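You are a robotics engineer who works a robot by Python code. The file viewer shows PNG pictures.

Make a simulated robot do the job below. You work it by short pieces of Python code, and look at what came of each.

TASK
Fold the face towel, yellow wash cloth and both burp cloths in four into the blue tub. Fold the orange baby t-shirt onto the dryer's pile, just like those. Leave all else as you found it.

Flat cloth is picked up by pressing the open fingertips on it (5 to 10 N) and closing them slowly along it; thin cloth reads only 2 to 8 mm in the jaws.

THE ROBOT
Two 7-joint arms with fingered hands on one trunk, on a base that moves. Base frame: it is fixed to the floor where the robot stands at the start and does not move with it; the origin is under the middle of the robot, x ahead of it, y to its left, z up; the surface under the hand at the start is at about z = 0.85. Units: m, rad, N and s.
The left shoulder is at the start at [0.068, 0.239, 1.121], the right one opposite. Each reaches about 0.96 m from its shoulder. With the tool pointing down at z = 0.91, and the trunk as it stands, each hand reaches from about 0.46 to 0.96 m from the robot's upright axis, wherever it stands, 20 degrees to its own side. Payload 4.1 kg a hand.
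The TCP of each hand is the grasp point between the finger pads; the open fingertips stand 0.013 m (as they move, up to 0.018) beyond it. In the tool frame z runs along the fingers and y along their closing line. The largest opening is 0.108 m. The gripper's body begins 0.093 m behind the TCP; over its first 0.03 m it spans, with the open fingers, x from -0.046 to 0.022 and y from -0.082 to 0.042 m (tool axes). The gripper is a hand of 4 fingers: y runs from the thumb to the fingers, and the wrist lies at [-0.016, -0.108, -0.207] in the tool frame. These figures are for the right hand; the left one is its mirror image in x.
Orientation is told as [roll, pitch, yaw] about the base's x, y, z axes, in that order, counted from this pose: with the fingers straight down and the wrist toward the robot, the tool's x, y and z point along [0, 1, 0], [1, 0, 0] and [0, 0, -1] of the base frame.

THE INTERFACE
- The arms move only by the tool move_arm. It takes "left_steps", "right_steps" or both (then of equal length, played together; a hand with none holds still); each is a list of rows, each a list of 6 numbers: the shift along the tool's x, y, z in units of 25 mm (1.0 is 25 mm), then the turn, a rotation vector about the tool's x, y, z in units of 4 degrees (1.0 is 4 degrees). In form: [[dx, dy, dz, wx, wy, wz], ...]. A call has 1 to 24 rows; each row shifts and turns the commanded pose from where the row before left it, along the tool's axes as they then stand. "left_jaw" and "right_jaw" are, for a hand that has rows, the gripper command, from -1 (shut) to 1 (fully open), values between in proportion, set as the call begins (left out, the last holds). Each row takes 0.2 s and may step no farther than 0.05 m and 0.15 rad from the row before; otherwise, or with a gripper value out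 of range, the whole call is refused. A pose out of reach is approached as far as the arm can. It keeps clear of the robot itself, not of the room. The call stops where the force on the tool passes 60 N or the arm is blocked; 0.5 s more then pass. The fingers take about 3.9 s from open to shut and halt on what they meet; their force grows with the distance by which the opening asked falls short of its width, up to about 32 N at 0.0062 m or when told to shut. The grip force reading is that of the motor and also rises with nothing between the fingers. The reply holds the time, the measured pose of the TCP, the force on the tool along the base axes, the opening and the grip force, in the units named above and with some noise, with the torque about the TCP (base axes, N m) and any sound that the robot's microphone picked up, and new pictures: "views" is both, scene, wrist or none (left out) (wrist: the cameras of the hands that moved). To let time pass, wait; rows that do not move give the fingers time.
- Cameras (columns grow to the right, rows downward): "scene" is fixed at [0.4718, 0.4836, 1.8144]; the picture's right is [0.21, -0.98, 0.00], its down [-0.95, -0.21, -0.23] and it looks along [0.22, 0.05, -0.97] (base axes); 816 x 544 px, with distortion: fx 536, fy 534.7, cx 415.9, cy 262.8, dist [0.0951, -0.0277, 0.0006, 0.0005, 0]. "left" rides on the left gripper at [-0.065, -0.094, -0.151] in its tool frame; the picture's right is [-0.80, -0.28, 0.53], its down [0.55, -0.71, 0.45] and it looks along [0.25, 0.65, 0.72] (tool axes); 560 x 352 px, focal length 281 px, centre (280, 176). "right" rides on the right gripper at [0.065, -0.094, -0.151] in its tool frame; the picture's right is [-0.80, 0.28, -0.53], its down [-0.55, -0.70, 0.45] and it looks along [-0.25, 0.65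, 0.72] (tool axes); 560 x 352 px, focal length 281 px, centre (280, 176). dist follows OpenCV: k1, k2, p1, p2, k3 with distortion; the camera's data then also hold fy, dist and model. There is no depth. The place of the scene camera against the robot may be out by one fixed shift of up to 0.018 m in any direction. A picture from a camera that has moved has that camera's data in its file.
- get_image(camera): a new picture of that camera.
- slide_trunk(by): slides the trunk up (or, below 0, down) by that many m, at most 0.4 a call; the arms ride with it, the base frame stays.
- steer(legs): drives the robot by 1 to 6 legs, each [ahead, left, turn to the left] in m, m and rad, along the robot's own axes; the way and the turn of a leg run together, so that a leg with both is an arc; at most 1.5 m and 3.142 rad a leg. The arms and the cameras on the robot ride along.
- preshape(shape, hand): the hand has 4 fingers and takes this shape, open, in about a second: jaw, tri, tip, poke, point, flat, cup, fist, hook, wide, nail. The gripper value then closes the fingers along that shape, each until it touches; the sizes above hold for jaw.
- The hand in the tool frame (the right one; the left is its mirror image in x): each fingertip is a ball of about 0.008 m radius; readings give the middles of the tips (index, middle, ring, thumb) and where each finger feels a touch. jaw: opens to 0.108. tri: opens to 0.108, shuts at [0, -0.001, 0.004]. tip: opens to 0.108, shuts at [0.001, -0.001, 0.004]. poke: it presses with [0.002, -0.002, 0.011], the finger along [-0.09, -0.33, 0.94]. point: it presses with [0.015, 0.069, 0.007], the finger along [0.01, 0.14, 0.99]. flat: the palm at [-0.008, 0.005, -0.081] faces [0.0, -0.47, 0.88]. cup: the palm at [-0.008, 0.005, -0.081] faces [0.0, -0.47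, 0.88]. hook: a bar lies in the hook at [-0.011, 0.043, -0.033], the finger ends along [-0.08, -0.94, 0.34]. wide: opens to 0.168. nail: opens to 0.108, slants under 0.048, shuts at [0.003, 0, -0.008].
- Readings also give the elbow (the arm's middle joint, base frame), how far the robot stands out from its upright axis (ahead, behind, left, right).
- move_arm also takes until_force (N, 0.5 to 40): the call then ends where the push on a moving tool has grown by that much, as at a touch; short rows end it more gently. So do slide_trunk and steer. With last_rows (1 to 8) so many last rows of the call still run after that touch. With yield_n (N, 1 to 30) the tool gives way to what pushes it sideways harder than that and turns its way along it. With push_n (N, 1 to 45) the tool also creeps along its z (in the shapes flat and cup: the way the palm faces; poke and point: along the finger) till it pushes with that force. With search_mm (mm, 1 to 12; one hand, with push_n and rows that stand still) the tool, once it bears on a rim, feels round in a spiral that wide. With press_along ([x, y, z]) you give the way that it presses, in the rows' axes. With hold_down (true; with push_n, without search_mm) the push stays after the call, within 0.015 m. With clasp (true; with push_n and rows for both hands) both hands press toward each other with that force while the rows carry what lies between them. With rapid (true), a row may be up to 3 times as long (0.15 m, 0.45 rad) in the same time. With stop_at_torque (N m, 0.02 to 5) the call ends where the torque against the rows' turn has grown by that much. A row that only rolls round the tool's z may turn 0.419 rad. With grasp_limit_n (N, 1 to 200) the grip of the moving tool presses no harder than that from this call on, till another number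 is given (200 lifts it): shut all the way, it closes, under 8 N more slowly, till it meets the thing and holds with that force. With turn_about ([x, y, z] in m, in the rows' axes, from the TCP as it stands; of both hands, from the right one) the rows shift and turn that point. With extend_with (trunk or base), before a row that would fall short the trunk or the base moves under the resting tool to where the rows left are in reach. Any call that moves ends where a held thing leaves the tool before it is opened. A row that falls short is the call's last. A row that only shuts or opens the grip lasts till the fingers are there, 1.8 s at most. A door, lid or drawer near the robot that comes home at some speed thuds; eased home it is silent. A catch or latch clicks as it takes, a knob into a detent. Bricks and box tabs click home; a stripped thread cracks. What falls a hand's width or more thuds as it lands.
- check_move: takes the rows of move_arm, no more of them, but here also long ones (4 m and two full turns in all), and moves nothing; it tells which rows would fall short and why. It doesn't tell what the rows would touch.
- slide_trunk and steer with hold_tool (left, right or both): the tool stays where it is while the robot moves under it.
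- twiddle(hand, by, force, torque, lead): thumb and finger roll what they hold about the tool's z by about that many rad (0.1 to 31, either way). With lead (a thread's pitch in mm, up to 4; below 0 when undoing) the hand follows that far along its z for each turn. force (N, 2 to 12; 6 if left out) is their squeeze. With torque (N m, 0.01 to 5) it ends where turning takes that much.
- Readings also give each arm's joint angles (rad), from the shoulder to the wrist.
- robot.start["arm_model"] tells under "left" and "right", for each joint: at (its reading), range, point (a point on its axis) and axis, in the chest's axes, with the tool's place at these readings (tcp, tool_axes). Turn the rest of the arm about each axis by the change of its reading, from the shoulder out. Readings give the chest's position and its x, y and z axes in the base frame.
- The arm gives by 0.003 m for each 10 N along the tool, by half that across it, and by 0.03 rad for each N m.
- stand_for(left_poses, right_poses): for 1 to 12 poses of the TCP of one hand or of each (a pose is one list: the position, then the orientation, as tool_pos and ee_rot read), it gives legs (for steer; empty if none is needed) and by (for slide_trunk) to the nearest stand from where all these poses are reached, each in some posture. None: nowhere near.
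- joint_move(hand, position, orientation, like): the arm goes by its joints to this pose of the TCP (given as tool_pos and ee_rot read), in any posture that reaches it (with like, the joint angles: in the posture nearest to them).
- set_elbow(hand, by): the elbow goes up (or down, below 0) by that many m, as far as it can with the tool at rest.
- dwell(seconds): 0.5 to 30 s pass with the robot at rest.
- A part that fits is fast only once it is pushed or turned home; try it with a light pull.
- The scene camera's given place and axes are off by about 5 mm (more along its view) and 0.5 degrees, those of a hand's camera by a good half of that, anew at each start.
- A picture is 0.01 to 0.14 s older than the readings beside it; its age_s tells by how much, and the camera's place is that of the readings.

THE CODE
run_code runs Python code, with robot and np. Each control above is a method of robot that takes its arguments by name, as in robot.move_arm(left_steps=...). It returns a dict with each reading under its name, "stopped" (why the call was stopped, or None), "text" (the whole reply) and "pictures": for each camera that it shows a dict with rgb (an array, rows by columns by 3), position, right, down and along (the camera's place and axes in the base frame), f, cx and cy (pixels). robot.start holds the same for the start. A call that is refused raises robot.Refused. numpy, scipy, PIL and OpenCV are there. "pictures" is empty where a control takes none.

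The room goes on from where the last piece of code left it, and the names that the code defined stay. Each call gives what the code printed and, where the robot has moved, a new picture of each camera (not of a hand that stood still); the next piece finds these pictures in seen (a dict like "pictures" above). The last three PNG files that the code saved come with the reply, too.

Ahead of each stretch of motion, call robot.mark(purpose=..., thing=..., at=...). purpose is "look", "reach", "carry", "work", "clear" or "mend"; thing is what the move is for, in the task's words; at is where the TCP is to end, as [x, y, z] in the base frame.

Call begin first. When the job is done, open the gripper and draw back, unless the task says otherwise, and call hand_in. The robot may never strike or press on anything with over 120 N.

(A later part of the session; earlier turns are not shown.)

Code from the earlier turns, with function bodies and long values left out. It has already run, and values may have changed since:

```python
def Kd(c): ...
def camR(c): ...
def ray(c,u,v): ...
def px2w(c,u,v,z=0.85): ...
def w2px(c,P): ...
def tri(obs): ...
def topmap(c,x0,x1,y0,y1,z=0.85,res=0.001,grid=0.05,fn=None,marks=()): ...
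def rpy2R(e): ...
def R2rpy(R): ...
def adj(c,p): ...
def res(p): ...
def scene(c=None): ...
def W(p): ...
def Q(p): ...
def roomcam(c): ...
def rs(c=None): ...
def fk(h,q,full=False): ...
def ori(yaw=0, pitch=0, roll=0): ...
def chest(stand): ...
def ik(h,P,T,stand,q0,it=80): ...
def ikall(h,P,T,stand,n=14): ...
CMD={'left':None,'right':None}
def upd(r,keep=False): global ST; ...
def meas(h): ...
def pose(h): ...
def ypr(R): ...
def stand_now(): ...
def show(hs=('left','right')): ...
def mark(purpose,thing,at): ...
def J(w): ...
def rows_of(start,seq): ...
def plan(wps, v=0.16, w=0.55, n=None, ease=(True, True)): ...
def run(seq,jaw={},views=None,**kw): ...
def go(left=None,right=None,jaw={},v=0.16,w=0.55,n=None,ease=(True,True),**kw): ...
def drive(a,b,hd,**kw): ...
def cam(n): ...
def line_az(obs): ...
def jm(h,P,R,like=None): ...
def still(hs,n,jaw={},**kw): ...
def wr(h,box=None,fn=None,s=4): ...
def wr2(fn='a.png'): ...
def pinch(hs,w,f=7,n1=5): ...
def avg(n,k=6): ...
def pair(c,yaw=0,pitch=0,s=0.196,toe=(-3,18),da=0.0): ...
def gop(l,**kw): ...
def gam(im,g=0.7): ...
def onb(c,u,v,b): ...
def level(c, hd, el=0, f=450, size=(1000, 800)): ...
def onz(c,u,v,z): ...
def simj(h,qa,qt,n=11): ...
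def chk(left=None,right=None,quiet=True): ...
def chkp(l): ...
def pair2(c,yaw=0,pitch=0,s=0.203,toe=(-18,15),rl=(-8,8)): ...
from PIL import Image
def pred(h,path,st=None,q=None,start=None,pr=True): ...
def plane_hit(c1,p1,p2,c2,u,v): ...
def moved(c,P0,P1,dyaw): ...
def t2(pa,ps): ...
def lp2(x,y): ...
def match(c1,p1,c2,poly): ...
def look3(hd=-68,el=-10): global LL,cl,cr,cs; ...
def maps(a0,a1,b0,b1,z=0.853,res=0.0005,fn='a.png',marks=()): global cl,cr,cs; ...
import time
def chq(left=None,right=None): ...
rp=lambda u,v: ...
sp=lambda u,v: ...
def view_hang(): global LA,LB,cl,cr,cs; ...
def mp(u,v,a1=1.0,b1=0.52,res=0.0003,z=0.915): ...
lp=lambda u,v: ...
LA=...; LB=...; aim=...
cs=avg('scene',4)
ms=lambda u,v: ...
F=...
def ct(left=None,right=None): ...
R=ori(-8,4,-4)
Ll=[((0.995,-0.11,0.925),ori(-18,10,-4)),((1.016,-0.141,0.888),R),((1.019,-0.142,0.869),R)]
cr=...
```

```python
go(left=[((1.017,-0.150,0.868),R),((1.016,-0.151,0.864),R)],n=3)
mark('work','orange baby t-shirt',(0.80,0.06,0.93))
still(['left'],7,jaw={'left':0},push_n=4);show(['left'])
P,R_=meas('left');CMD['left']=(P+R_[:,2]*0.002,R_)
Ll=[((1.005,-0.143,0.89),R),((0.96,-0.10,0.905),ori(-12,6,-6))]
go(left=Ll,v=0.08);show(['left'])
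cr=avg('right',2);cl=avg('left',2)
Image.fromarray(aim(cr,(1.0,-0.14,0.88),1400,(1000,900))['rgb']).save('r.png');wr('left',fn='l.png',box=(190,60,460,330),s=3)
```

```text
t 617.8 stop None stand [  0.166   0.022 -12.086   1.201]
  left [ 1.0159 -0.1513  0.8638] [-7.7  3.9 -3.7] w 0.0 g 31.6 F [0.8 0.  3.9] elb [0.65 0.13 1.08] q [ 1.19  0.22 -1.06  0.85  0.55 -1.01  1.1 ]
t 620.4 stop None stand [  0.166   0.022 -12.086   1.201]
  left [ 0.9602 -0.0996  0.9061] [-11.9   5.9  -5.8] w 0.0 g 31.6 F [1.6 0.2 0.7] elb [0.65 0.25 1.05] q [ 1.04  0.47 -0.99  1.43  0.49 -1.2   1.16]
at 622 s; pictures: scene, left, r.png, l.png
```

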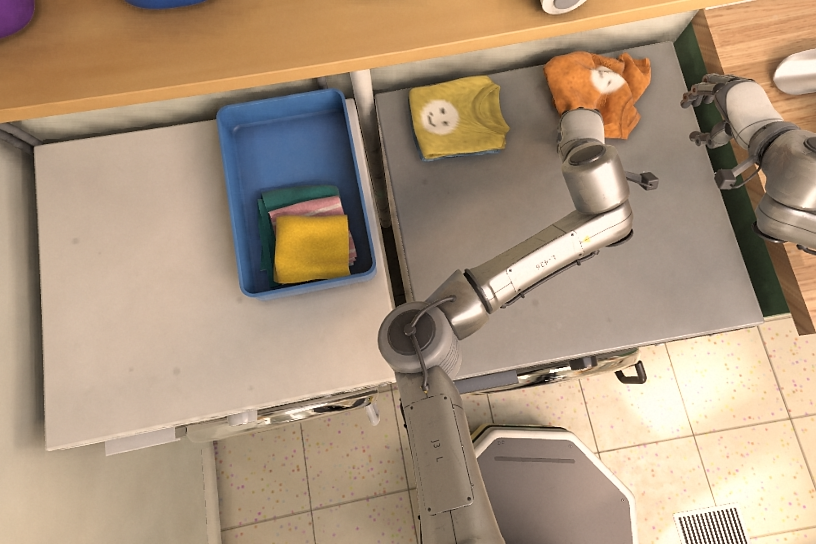

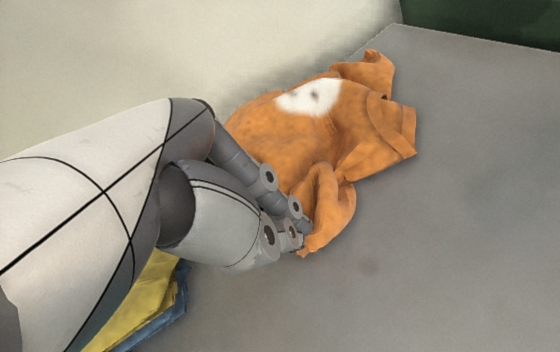

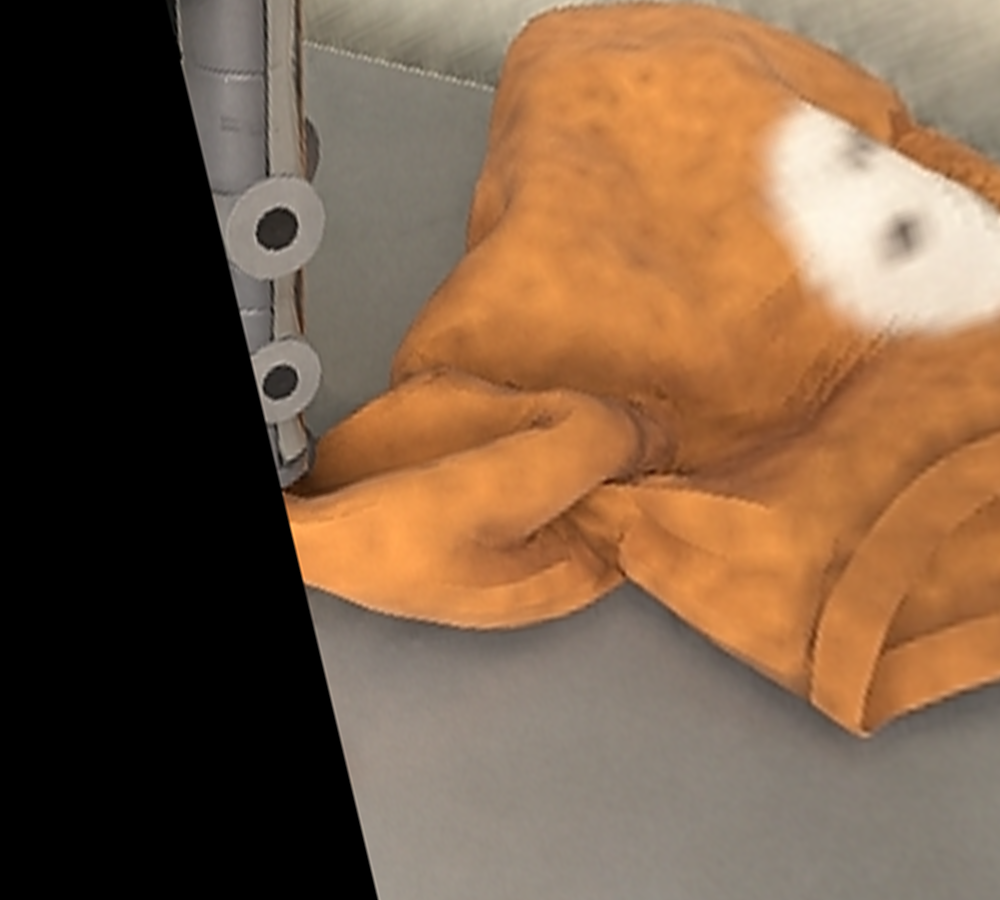

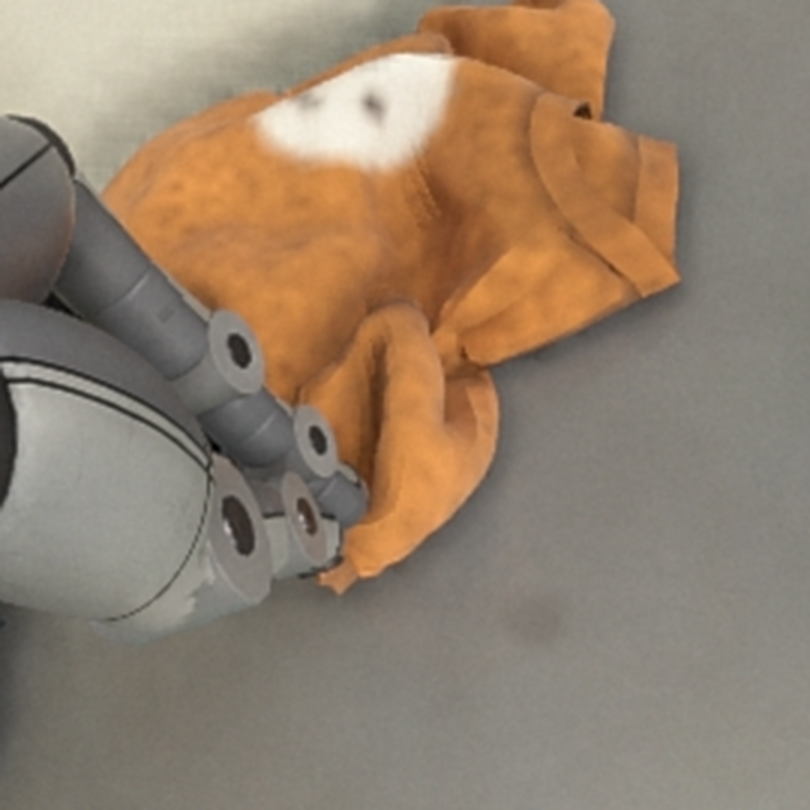

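```python
Ll=[((0.85,-0.05,0.91),ori(-14,8,-8)),((0.76,0.02,0.905),ori(-16,8,-10)),((0.725,0.10,0.895),ori(-16,8,-12))]
pred('left',Ll)
if chk(left=Ll):
    go(left=Ll,v=0.12);show(['left'])
    maps(0.62,1.18,-0.36,0.2,z=0.855,res=0.0009)
    Image.fromarray(cl['rgb']).resize((1120,704),Image.LANCZOS).save('l.png')
```

```text
left [ 0.84  0.63 -0.97  1.92  0.37 -1.35  1.29] 0.0 elb [0.62 0.34 1.01] wr [0.73 0.03 1.1 ]
left [ 0.64  0.82 -0.94  2.27  0.31 -1.38  1.33] 0.0 elb [0.57 0.43 1.  ] wr [0.64 0.11 1.09]
left [ 0.42  1.04 -0.85  2.42  0.3  -1.22  1.33] 0.0 elb [0.5  0.51 1.02] wr [0.61 0.19 1.08]
t 626.2 stop None stand [  0.166   0.022 -12.086   1.201]
  left [0.7261 0.1018 0.8931] [-16.1   8.2 -12. ] w 0.0 g 32.1 F [ 0.5  0.1 -0.4] elb [0.49 0.51 1.02] q [ 0.41  1.06 -0.84  2.41  0.29 -1.19  1.33]
at 626 s; pictures: scene, left, a.png, l.png
```

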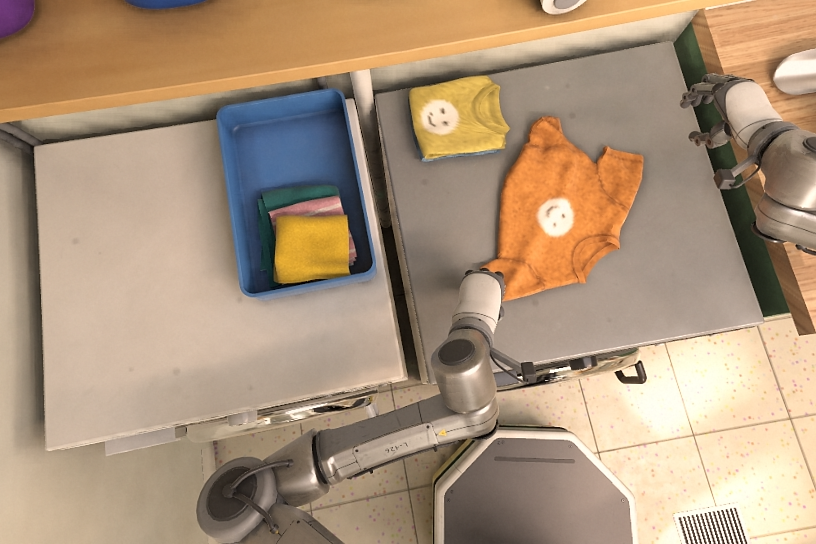

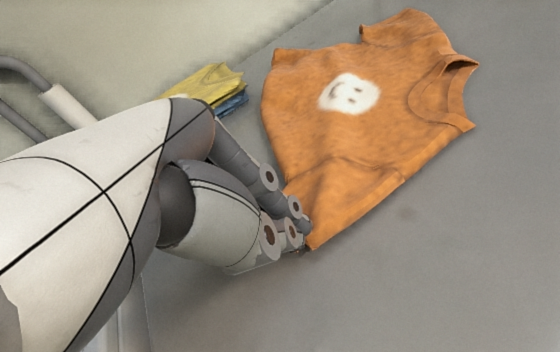

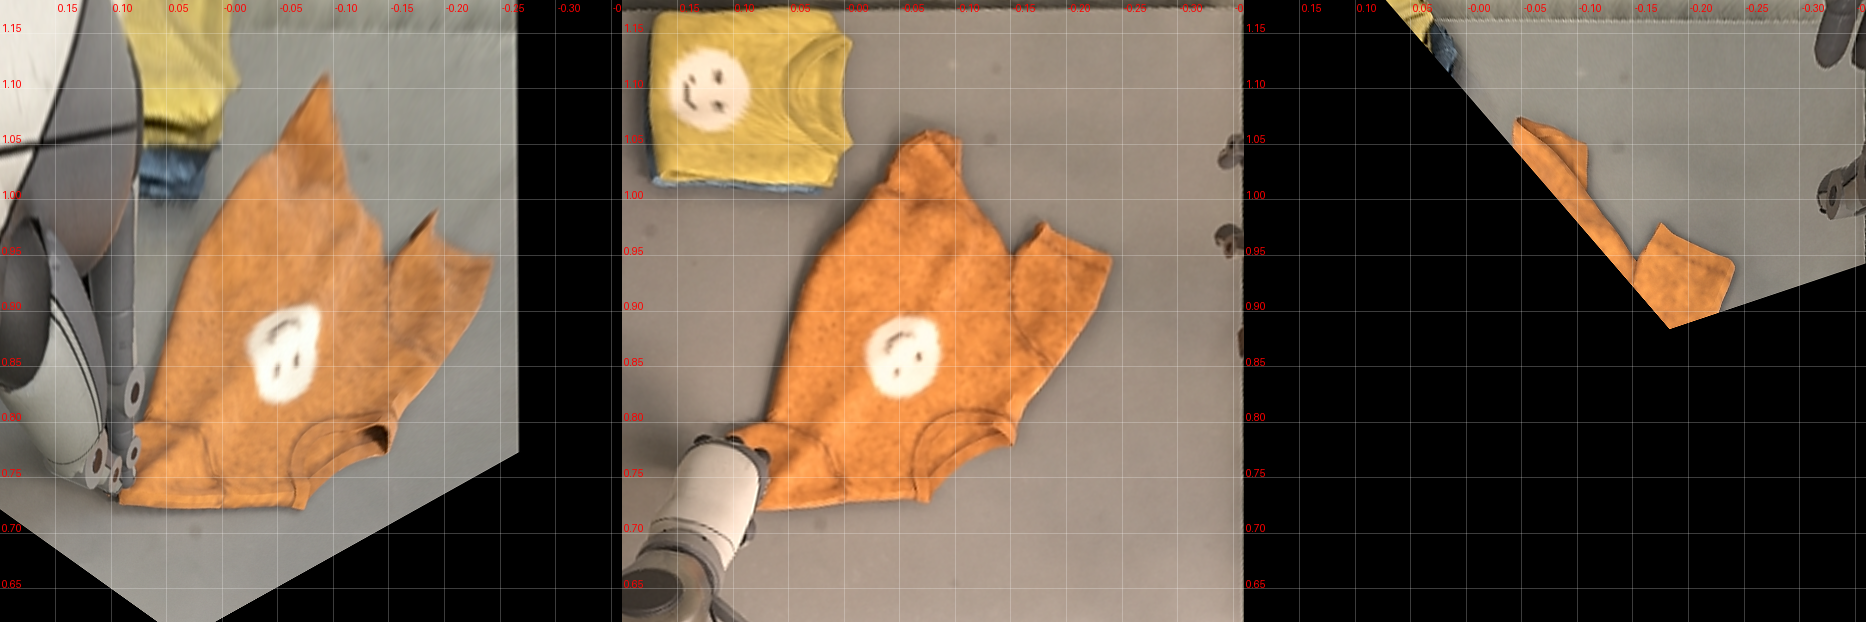

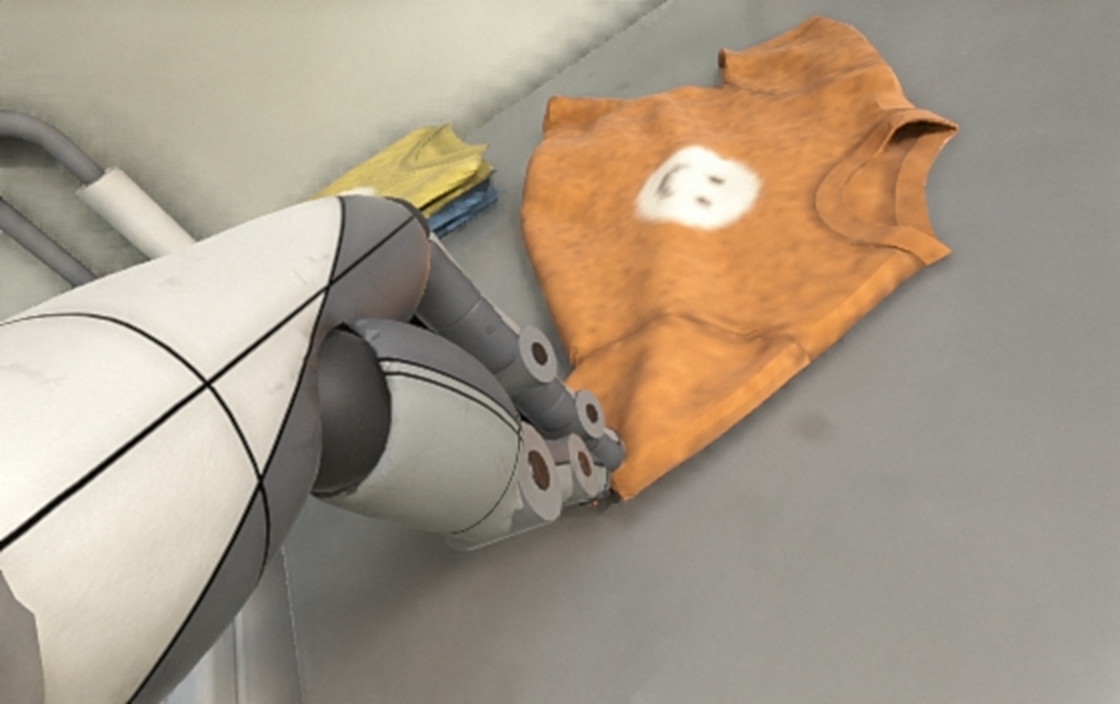

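```python
mark('reach','orange baby t-shirt',(0.756,0.0,0.868))
Ll=[((0.724,0.105,0.882),ori(-14,8,-10)),((0.722,0.11,0.885),ori(-12,8,-10))]
Rr=[((0.93,-0.275,0.955),ori(8,14,4)),((0.90,-0.25,0.945),ori(22,10,4))]
go(left=Ll,right=Rr,jaw={'left':0.045,'right':0.045},n=7,ease=(True,True))
Ll=[((0.72,0.10,0.92),ori(-8,6,-8)),((0.745,0.01,0.925),ori(2,2,-3))]
Rr=[((0.88,-0.215,0.935),ori(40,5,3)),((0.862,-0.17,0.925),ori(56,2,3))]
if chk(left=Ll,right=Rr):
    go(left=Ll,right=Rr,v=0.12);show()
    maps(0.68,0.98,-0.26,0.14,z=0.854,res=0.00063,marks=[meas('left')[0],meas('right')[0]])
```

```text
t 631.0 stop None stand [  0.166   0.022 -12.086   1.201]
  left [0.744  0.0093 0.9254] [ 1.8  2.2 -2.7] w 0.0449 g 0.0 F [ 1.8  1.1 -0.3] elb [0.6  0.35 1.  ] q [ 0.78  0.65 -0.99  2.27  0.36 -1.9   1.56]
  right [ 0.8625 -0.17    0.9253] [56.1  1.7  3.2] w 0.0445 g 0.0 F [ 0.5 -0.  -0.1] elb [ 0.53 -0.43  1.25] q [ 1.53  0.73 -1.61  1.46  1.98 -0.61 -0.35]
at 631 s; pictures: scene, right, left, a.png
```

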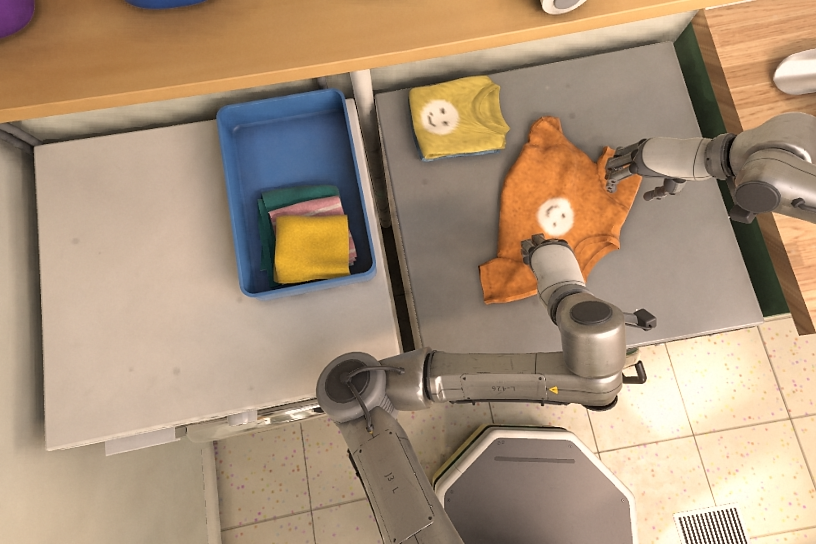

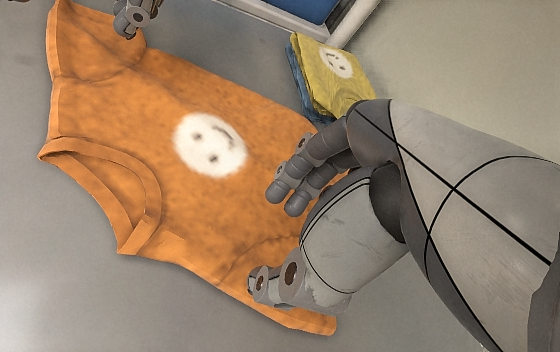

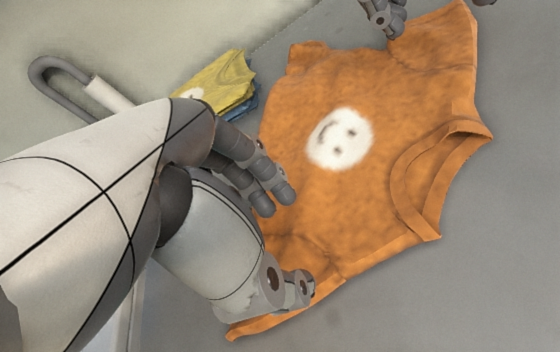

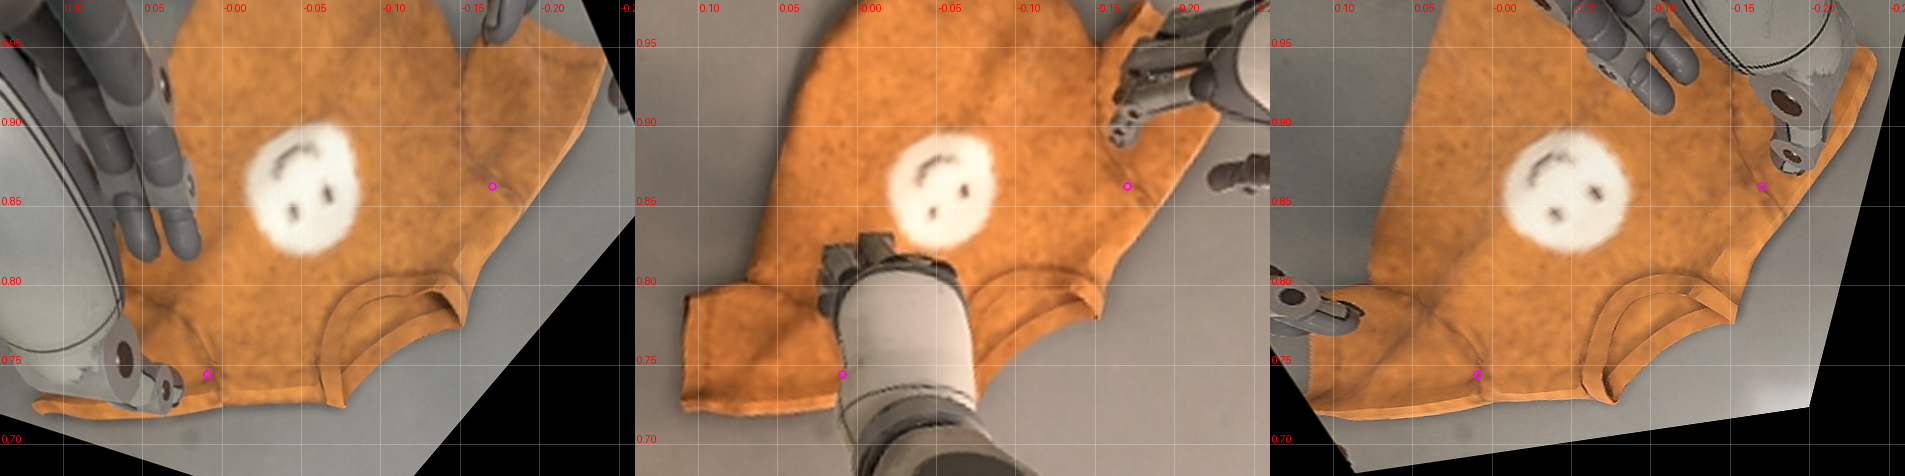

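```python
Ll=[((0.757,0.002,0.885),ori(4,1,-2)),((0.757,0.002,0.868),ori(4,1,-2))]
Rr=[((0.8645,-0.1605,0.885),ori(53,1,2)),((0.8645,-0.1605,0.868),ori(53,1,2))]
if chk(left=Ll,right=Rr):
    go(left=Ll,right=Rr,v=0.07)
    mark('work','orange baby t-shirt',(0.72,0.02,1.22))
    pinch(['left','right'],0.045,f=6)
    go(left=[((0.757,0.002,0.90),None)],right=[((0.8645,-0.1605,0.90),None)],v=0.06);show()
    wr2()
```

```text
t 634.3 stop None stand [  0.166   0.022 -12.086   1.202]
  left [0.7579 0.0017 0.8626] [ 4.   1.2 -2.4] w 0.0449 g 0.1 F [2.5 0.3 6.6] elb [0.59 0.34 0.98] q [ 0.72  0.61 -1.05  2.12  0.27 -1.78  1.57]
  right [ 0.864  -0.1607  0.8637] [53.1  0.7  1.9] w 0.046 g 0.0 F [-1.  -0.9  6.1] elb [ 0.54 -0.41  1.22] q [ 1.5   0.66 -1.72  1.44  1.87 -0.47 -0.23]
t 638.4 stop None stand [  0.166   0.022 -12.086   1.202]
  left [0.7581 0.0011 0.8629] [ 4.   0.9 -2.5] w 0.0 g 31.9 F [ 2.6 -1.5  5.1] elb [0.59 0.34 0.98] q [ 0.72  0.61 -1.04  2.12  0.27 -1.78  1.57]
  right [ 0.8636 -0.1595  0.8639] [53.1  0.9  2. ] w 0.0 g 31.6 F [-3.6  2.   6.1] elb [ 0.54 -0.41  1.22] q [ 1.5   0.66 -1.72  1.44  1.87 -0.47 -0.22]
[[[-0.011, 0.0044, 0.0048], [0.0139, 0.0022, 0.004], [0.0272, -0.0005, -0.0002], [-0.0009, -0.0093, 0.0043]], [[0.0097, 0.0036, 0.0054], [-0.011, 0.0042, 0.0045], [-0.0281, -0.0005, 0.0005], [0.0008, -0.0093, 0.0038]]]
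t 640.0 stop None stand [  0.166   0.022 -12.086   1.202]
  left [0.7569 0.0023 0.9023] [ 4.1  0.8 -2.4] w 0.0 g 32.1 F [ 2.8 -0.1 -0.6] elb [0.6  0.34 0.99] q [ 0.76  0.61 -0.98  2.18  0.34 -1.88  1.56]
  right [ 0.8649 -0.1619  0.9005] [53.1  0.8  2.1] w 0.0 g 31.7 F [-2.  -0.4 -1.8] elb [ 0.54 -0.42  1.24] q [ 1.54  0.7  -1.7   1.48  1.87 -0.52 -0.2 ]
at 640 s; pictures: scene, right, left, a.png
```

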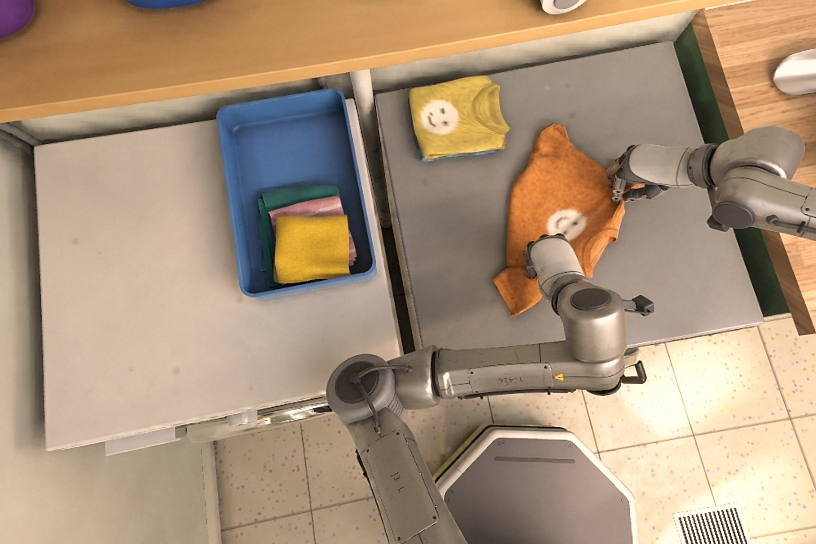

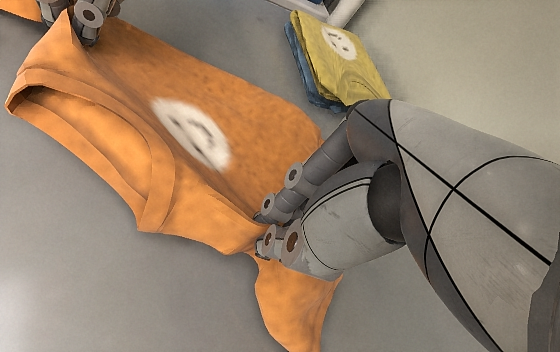

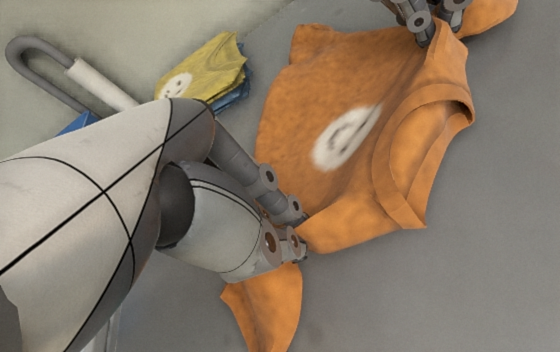

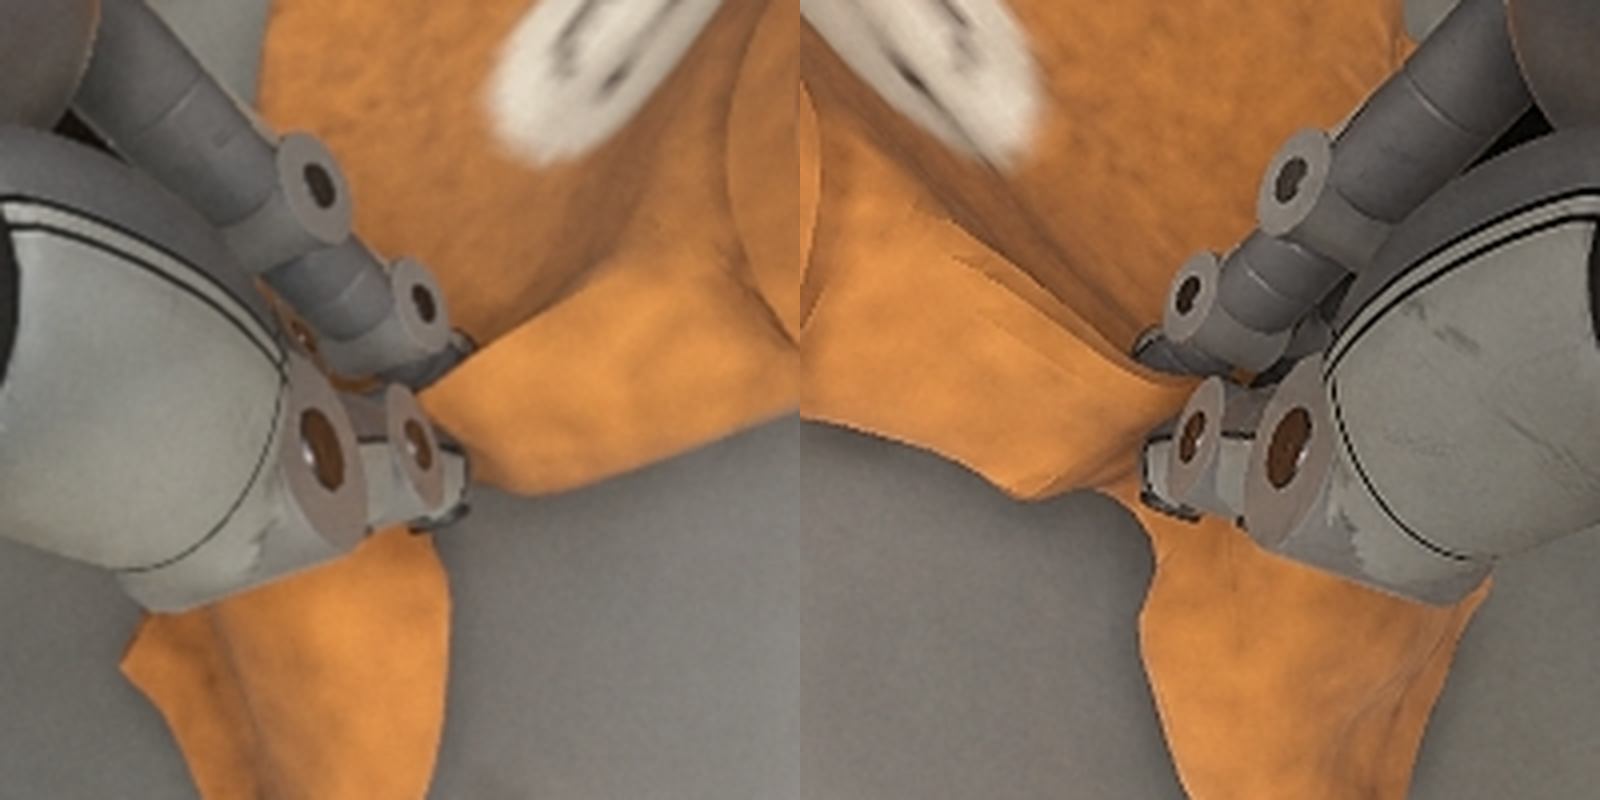

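```python
mark('work','orange baby t-shirt',(0.76,0.04,1.19))
drive(0.18,-0.06,0,hold_tool='both');show()
KS=dict(s=0.197,toe=(-6,6),rl=(-18,18))
p=[pair2((0.81,-0.075,0.98),24,0,s=0.196,toe=(-20,16),rl=(-8,8)),pair2((0.80,-0.065,1.09),10,0,s=0.197,toe=(-12,10),rl=(-15,15)),pair2((0.765,-0.06,1.195),0,0,**KS)]
pred('left',[x[0] for x in p]);pred('right',[x[1] for x in p])
if chkp(p):
    gop(p,v=0.13,w=0.45);show();time.sleep(0.8)
    cl=avg('left',2);cr=avg('right',2);cs=avg('scene',2)
    a=level(cl,-35,-62,f=450,size=(900,900));b=level(cr,35,-62,f=450,size=(900,900))
    im=Image.new('RGB',(1800,900));im.paste(Image.fromarray(a['rgb']),(0,0));im.paste(Image.fromarray(b['rgb']),(900,0));im.save('a.png')
```

```text
t 643.1 stop None stand [ 0.182 -0.066  0.061  1.202]
  left [0.7564 0.0038 0.902 ] [ 4.5  1.1 -2.1] w 0.0 g 32.3 F [2.8 0.  0. ] elb [0.55 0.33 1.  ] q [ 0.81  0.59 -1.04  2.18  0.36 -1.77  1.45]
  right [ 0.8653 -0.1606  0.9007] [53.   1.1  2.2] w 0.0 g 31.9 F [-1.3  0.1  0.7] elb [ 0.61 -0.47  1.29] q [ 1.64  0.89 -1.98  1.78  1.34 -0.27  0.51]
left [ 0.86  0.64 -0.85  2.24  0.56 -1.8   1.43] 0.0 elb [0.57 0.34 1.02] wr [0.66 0.05 1.18]
left [ 0.96  0.71 -0.58  2.25  0.88 -1.78  1.33] 0.0 elb [0.58 0.36 1.08] wr [0.68 0.1  1.29]
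left [ 1.12  0.75 -0.4   2.23  1.15 -1.86  1.32] 0.0 elb [0.6  0.36 1.14] wr [0.67 0.13 1.39]
right [ 1.73  1.   -1.92  1.91  1.35 -0.41  0.79] 0.0001 elb [ 0.59 -0.5   1.33] wr [ 0.8  -0.27  1.18]
right [ 1.86  1.16 -1.82  2.11  1.27 -0.63  1.3 ] 0.0 elb [ 0.54 -0.53  1.37] wr [ 0.74 -0.26  1.29]
right [ 2.08  1.26 -1.74  2.27  1.39 -0.86  1.6 ] 0.0 elb [ 0.49 -0.54  1.43] wr [ 0.67 -0.25  1.39]
t 646.4 stop None stand [ 0.182 -0.066  0.061  1.202]
  left [0.7652 0.0391 1.1945] [ -5.8  -0.  -17.9] w 0.0 g 31.8 F [ 0.4  0.8 -0.8] elb [0.59 0.39 1.17] q [ 1.17  0.87 -0.5   2.24  1.2  -1.73  1.37]
  right [ 0.7639 -0.1575  1.1951] [ 6.   0.1 18. ] w 0.0 g 31.6 F [-2.2  0.9  0.9] elb [ 0.49 -0.54  1.43] q [ 2.07  1.26 -1.73  2.27  1.37 -0.86  1.61]
at 648 s; pictures: scene, right, left, a.png
```

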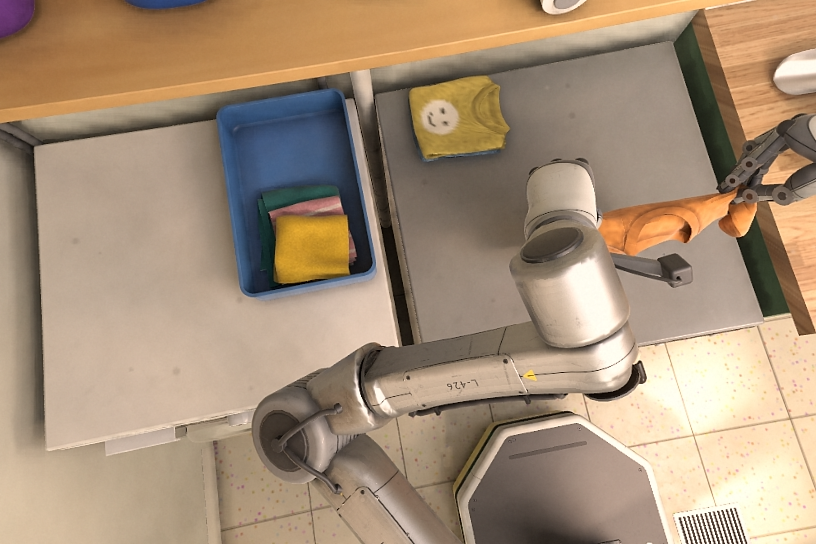

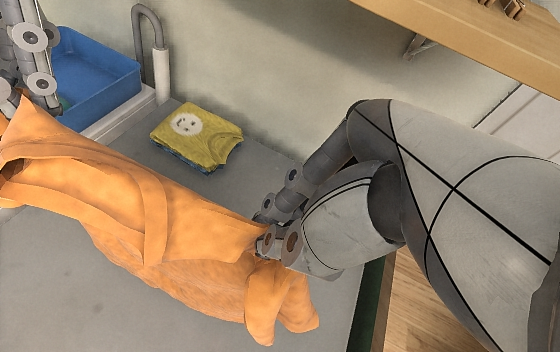

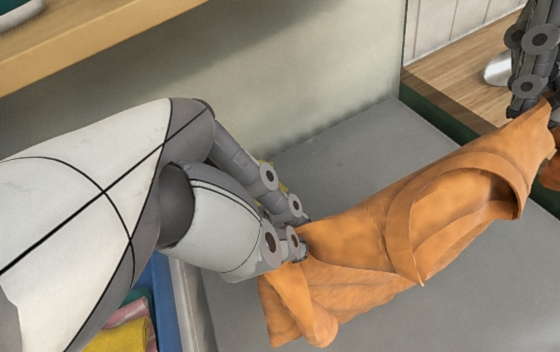

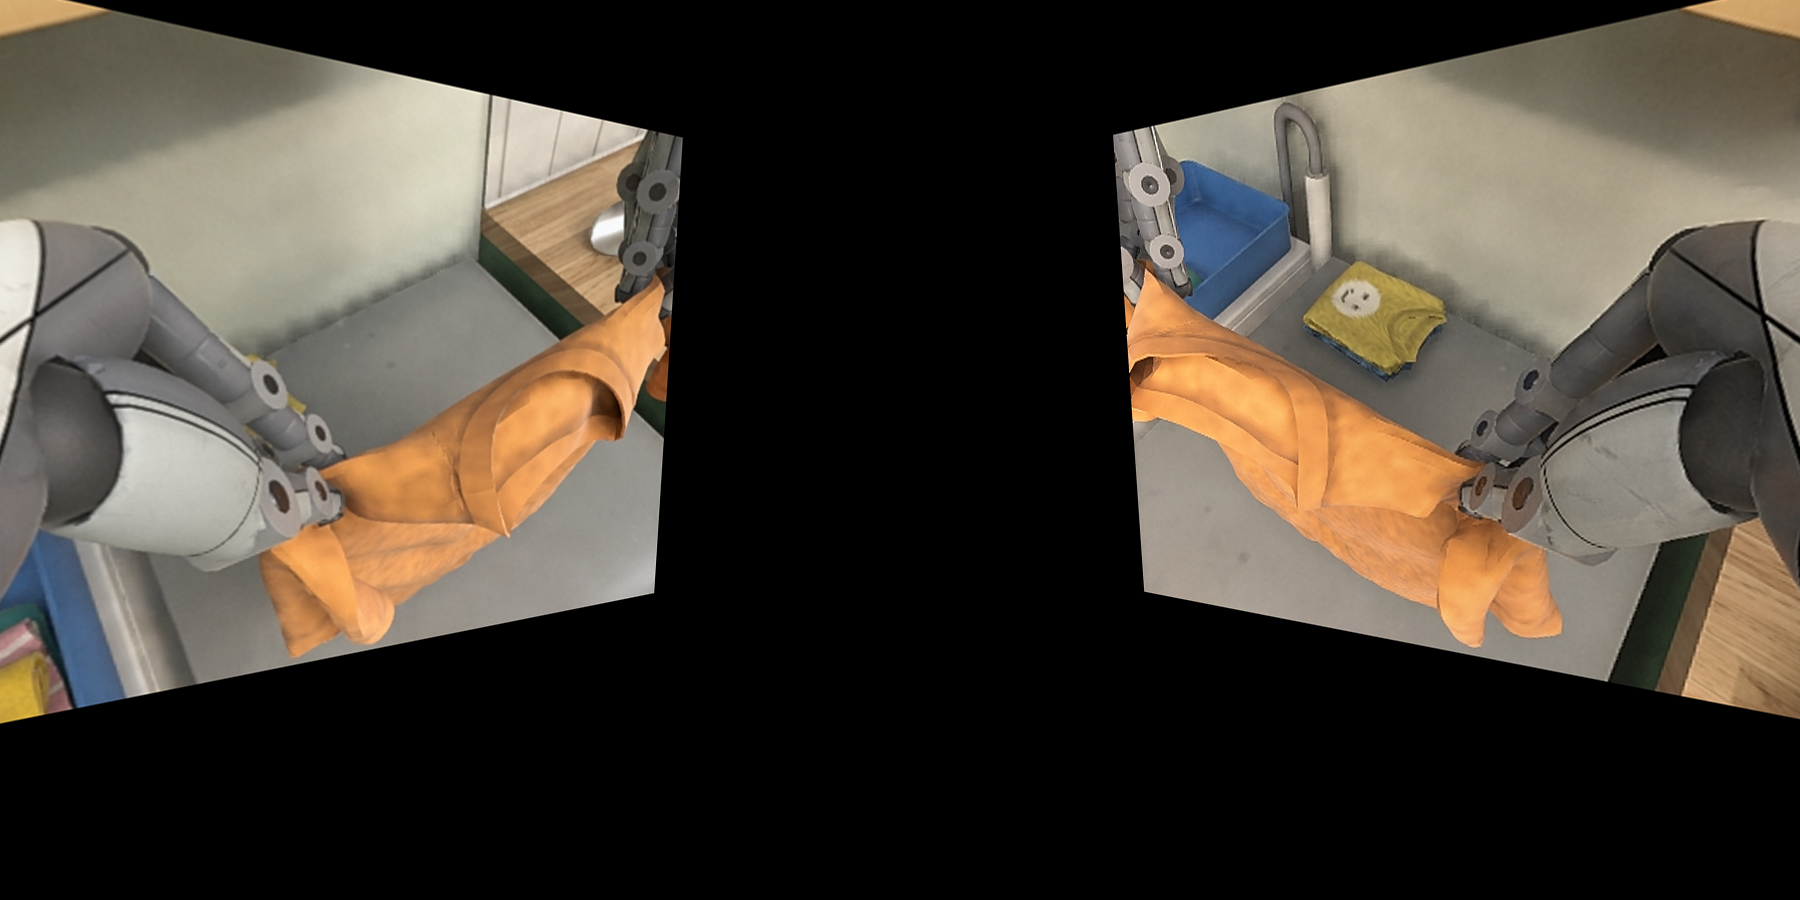

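```python
p=[pair2((0.70,-0.10,1.19),0,0,**KS),pair2((0.662,-0.12,1.168),0,0,**KS),pair2((0.68,-0.125,1.148),0,0,**KS),pair2((0.76,-0.125,1.10),0,-3,**KS),pair2((0.84,-0.125,1.033),0,-6,**KS),pair2((0.885,-0.125,0.985),0,-8,**KS)]
pred('left',[x[0] for x in p]);pred('right',[x[1] for x in p])
if chkp(p):
    mark('work','orange baby t-shirt',(0.975,-0.026,0.875))
    gop(p[:2],v=0.10,w=0.45);time.sleep(0.5)
    gop(p[2:],v=0.11,w=0.45);show()
    maps(0.58,1.04,-0.36,0.12,z=0.854,res=0.00075)
```

```text
left [ 1.22  0.81 -0.53  2.42  1.23 -1.83  1.6 ] 0.0 elb [0.61 0.36 1.18] wr [0.6  0.09 1.38]
left [ 1.17  0.69 -0.53  2.46  1.18 -1.96  1.71] 0.0309 elb [0.62 0.33 1.14] wr [0.59 0.07 1.36]
left [ 1.11  0.64 -0.55  2.46  1.07 -1.96  1.63] 0.0142 elb [0.62 0.32 1.12] wr [0.59 0.06 1.34]
left [ 1.03  0.63 -0.62  2.25  0.95 -1.78  1.41] 0.0 elb [0.6  0.32 1.08] wr [0.67 0.06 1.3 ]
left [ 0.99  0.59 -0.69  1.95  0.88 -1.58  1.22] 0.0 elb [0.6  0.31 1.06] wr [0.76 0.06 1.23]
left [ 0.99  0.54 -0.73  1.75  0.86 -1.46  1.11] 0.0 elb [0.6  0.3  1.05] wr [0.81 0.06 1.19]
right [ 2.1   1.45 -1.74  2.46  1.38 -0.89  1.62] 0.0091 elb [ 0.44 -0.59  1.41] wr [ 0.61 -0.29  1.38]
right [ 2.59  1.48 -2.39  2.46  1.23 -0.66  1.72] 0.0838 elb [ 0.38 -0.58  1.46] wr [ 0.6  -0.33  1.39]
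right [ 2.58  1.4  -2.52  2.46  1.07 -0.55  1.81] 0.0578 elb [ 0.39 -0.57  1.48] wr [ 0.6  -0.33  1.36]
right [ 2.35  1.22 -2.48  2.31  1.01 -0.39  1.83] 0.0001 elb [ 0.46 -0.53  1.47] wr [ 0.67 -0.31  1.3 ]
right [ 2.14  1.03 -2.46  2.02  1.06 -0.23  1.79] 0.0002 elb [ 0.54 -0.48  1.44] wr [ 0.76 -0.31  1.23]
right [ 2.05  0.87 -2.52  1.83  1.2  -0.09  1.71] 0.0002 elb [ 0.58 -0.44  1.41] wr [ 0.81 -0.31  1.19]
right hand would fall short: row 2, 3 (row 2: joint 4 at its end (1 is at the shoulder); short by 0.032 m and 0.0 rad; another posture of the arm reaches the last pose; with extend_with the robot looks for a place from which the rows are in reach)
left fingertips at the last pose, as now bent (base frame): [[0.833, 0.308, 0.983], [0.824, 0.328, 0.977], [0.818, 0.341, 0.977], [0.819, 0.313, 0.983]]
right fingertips at the last pose, as now bent (base frame): [[0.9, 0.149, 0.983], [0.909, 0.13, 0.977], [0.914, 0.113, 0.976], [0.894, 0.135, 0.983]]
at 648 s; pictures: scene
```

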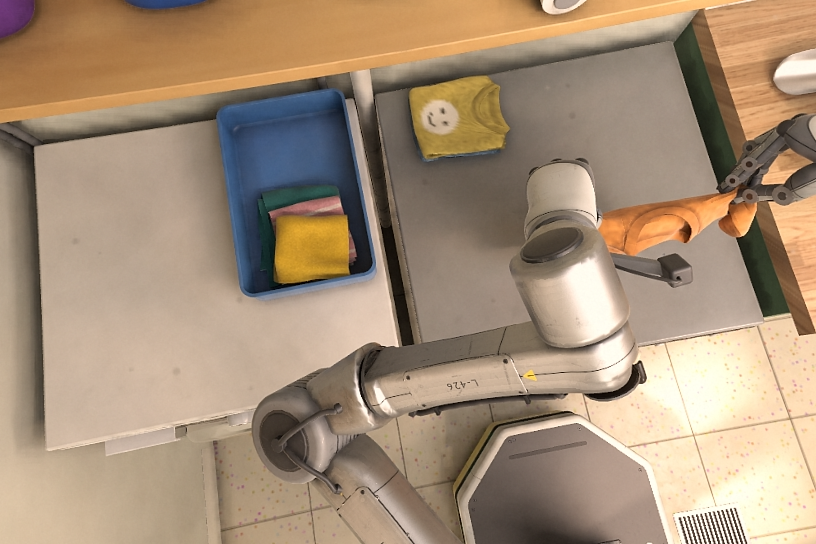

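```python
mark('work','orange baby t-shirt',(0.975,-0.026,0.875))
upd(robot.set_elbow(hand='right',by=-0.24),keep=True);show(['right'])
for a0,pt in [(0.675,-12),(0.685,-12),(0.695,-12),(0.70,-8),(0.71,-8)]:
    p=[pair2((a0+0.03,-0.10,1.19),0,pt*0.6,**KS),pair2((a0,-0.12,1.17),0,pt,**KS),pair2((a0+0.01,-0.125,1.148),0,pt,**KS),pair2((0.765,-0.125,1.10),0,-10,**KS),pair2((0.84,-0.125,1.033),0,-8,**KS),pair2((0.885,-0.125,0.985),0,-8,**KS)]
    ok=chq(left=[x[0] for x in p],right=[x[1] for x in p]);print(a0,pt,ok)
    if ok: break
pred('left',[x[0] for x in p]);pred('right',[x[1] for x in p])
if ok:
    gop(p[:2],v=0.10,w=0.45);time.sleep(0.5)
    gop(p[2:],v=0.11,w=0.45);show()
    maps(0.58,1.04,-0.36,0.12,z=0.854,res=0.00075)
```

```text
t 649.6 stop None stand [ 0.182 -0.066  0.061  1.2  ]
  right [ 0.7634 -0.1583  1.1948] [ 6.1  0.1 18. ] w 0.0 g 32.1 F [-2.   1.9 -0.4] elb [ 0.59 -0.52  1.19] q [ 1.21  0.9  -0.56  2.24  1.22 -1.69  1.4 ]
0.675 -12 True
left [ 1.24  0.8  -0.51  2.33  1.36 -1.84  1.59] 0.0 elb [0.61 0.36 1.18] wr [0.63 0.09 1.39]
left [ 1.24  0.76 -0.53  2.37  1.41 -1.86  1.71] 0.0001 elb [0.62 0.35 1.17] wr [0.62 0.07 1.38]
left [ 1.2   0.74 -0.58  2.36  1.34 -1.83  1.68] 0.0001 elb [0.61 0.34 1.16] wr [0.63 0.06 1.36]
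left [ 1.12  0.71 -0.68  2.17  1.13 -1.7   1.46] 0.0 elb [0.61 0.34 1.12] wr [0.7  0.06 1.31]
left [ 1.06  0.66 -0.77  1.94  0.97 -1.51  1.28] 0.0 elb [0.61 0.33 1.09] wr [0.77 0.06 1.24]
left [ 1.04  0.61 -0.82  1.76  0.92 -1.39  1.17] 0.0 elb [0.61 0.31 1.08] wr [0.81 0.06 1.19]
right [ 1.15  1.01 -0.42  2.35  1.46 -1.74  1.47] 0.0 elb [ 0.56 -0.56  1.19] wr [ 0.63 -0.29  1.39]
right [ 1.07  1.07 -0.36  2.41  1.57 -1.74  1.49] 0.0001 elb [ 0.54 -0.58  1.18] wr [ 0.62 -0.31  1.38]
right [ 1.02  1.07 -0.38  2.4   1.51 -1.71  1.45] 0.0001 elb [ 0.53 -0.58  1.16] wr [ 0.63 -0.31  1.36]
right [ 0.96  0.97 -0.51  2.21  1.28 -1.62  1.26] 0.0 elb [ 0.54 -0.56  1.13] wr [ 0.7  -0.31  1.31]
right [ 0.92  0.88 -0.61  1.99  1.1  -1.47  1.09] 0.0 elb [ 0.55 -0.54  1.09] wr [ 0.77 -0.31  1.24]
right [ 0.91  0.8  -0.67  1.81  1.04 -1.37  0.98] 0.0 elb [ 0.56 -0.52  1.07] wr [ 0.81 -0.31  1.19]
t 657.0 stop None stand [ 0.182 -0.066  0.061  1.202]
  left [ 0.8843 -0.0274  0.9839] [ -6.3  -8.2 -19.1] w 0.0 g 31.8 F [ 1.6  0.5 -0.2] elb [0.6  0.32 1.1 ] q [ 1.09  0.66 -0.9   1.76  0.97 -1.31  1.21]
  right [ 0.8861 -0.2227  0.9846] [ 6.1 -8.1 18.8] w 0.0 g 32.4 F [-1.2  0.6  1.9] elb [ 0.56 -0.52  1.09] q [ 0.94  0.83 -0.72  1.81  1.06 -1.33  1.  ]
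at 658 s; pictures: scene, right, left, a.png
```

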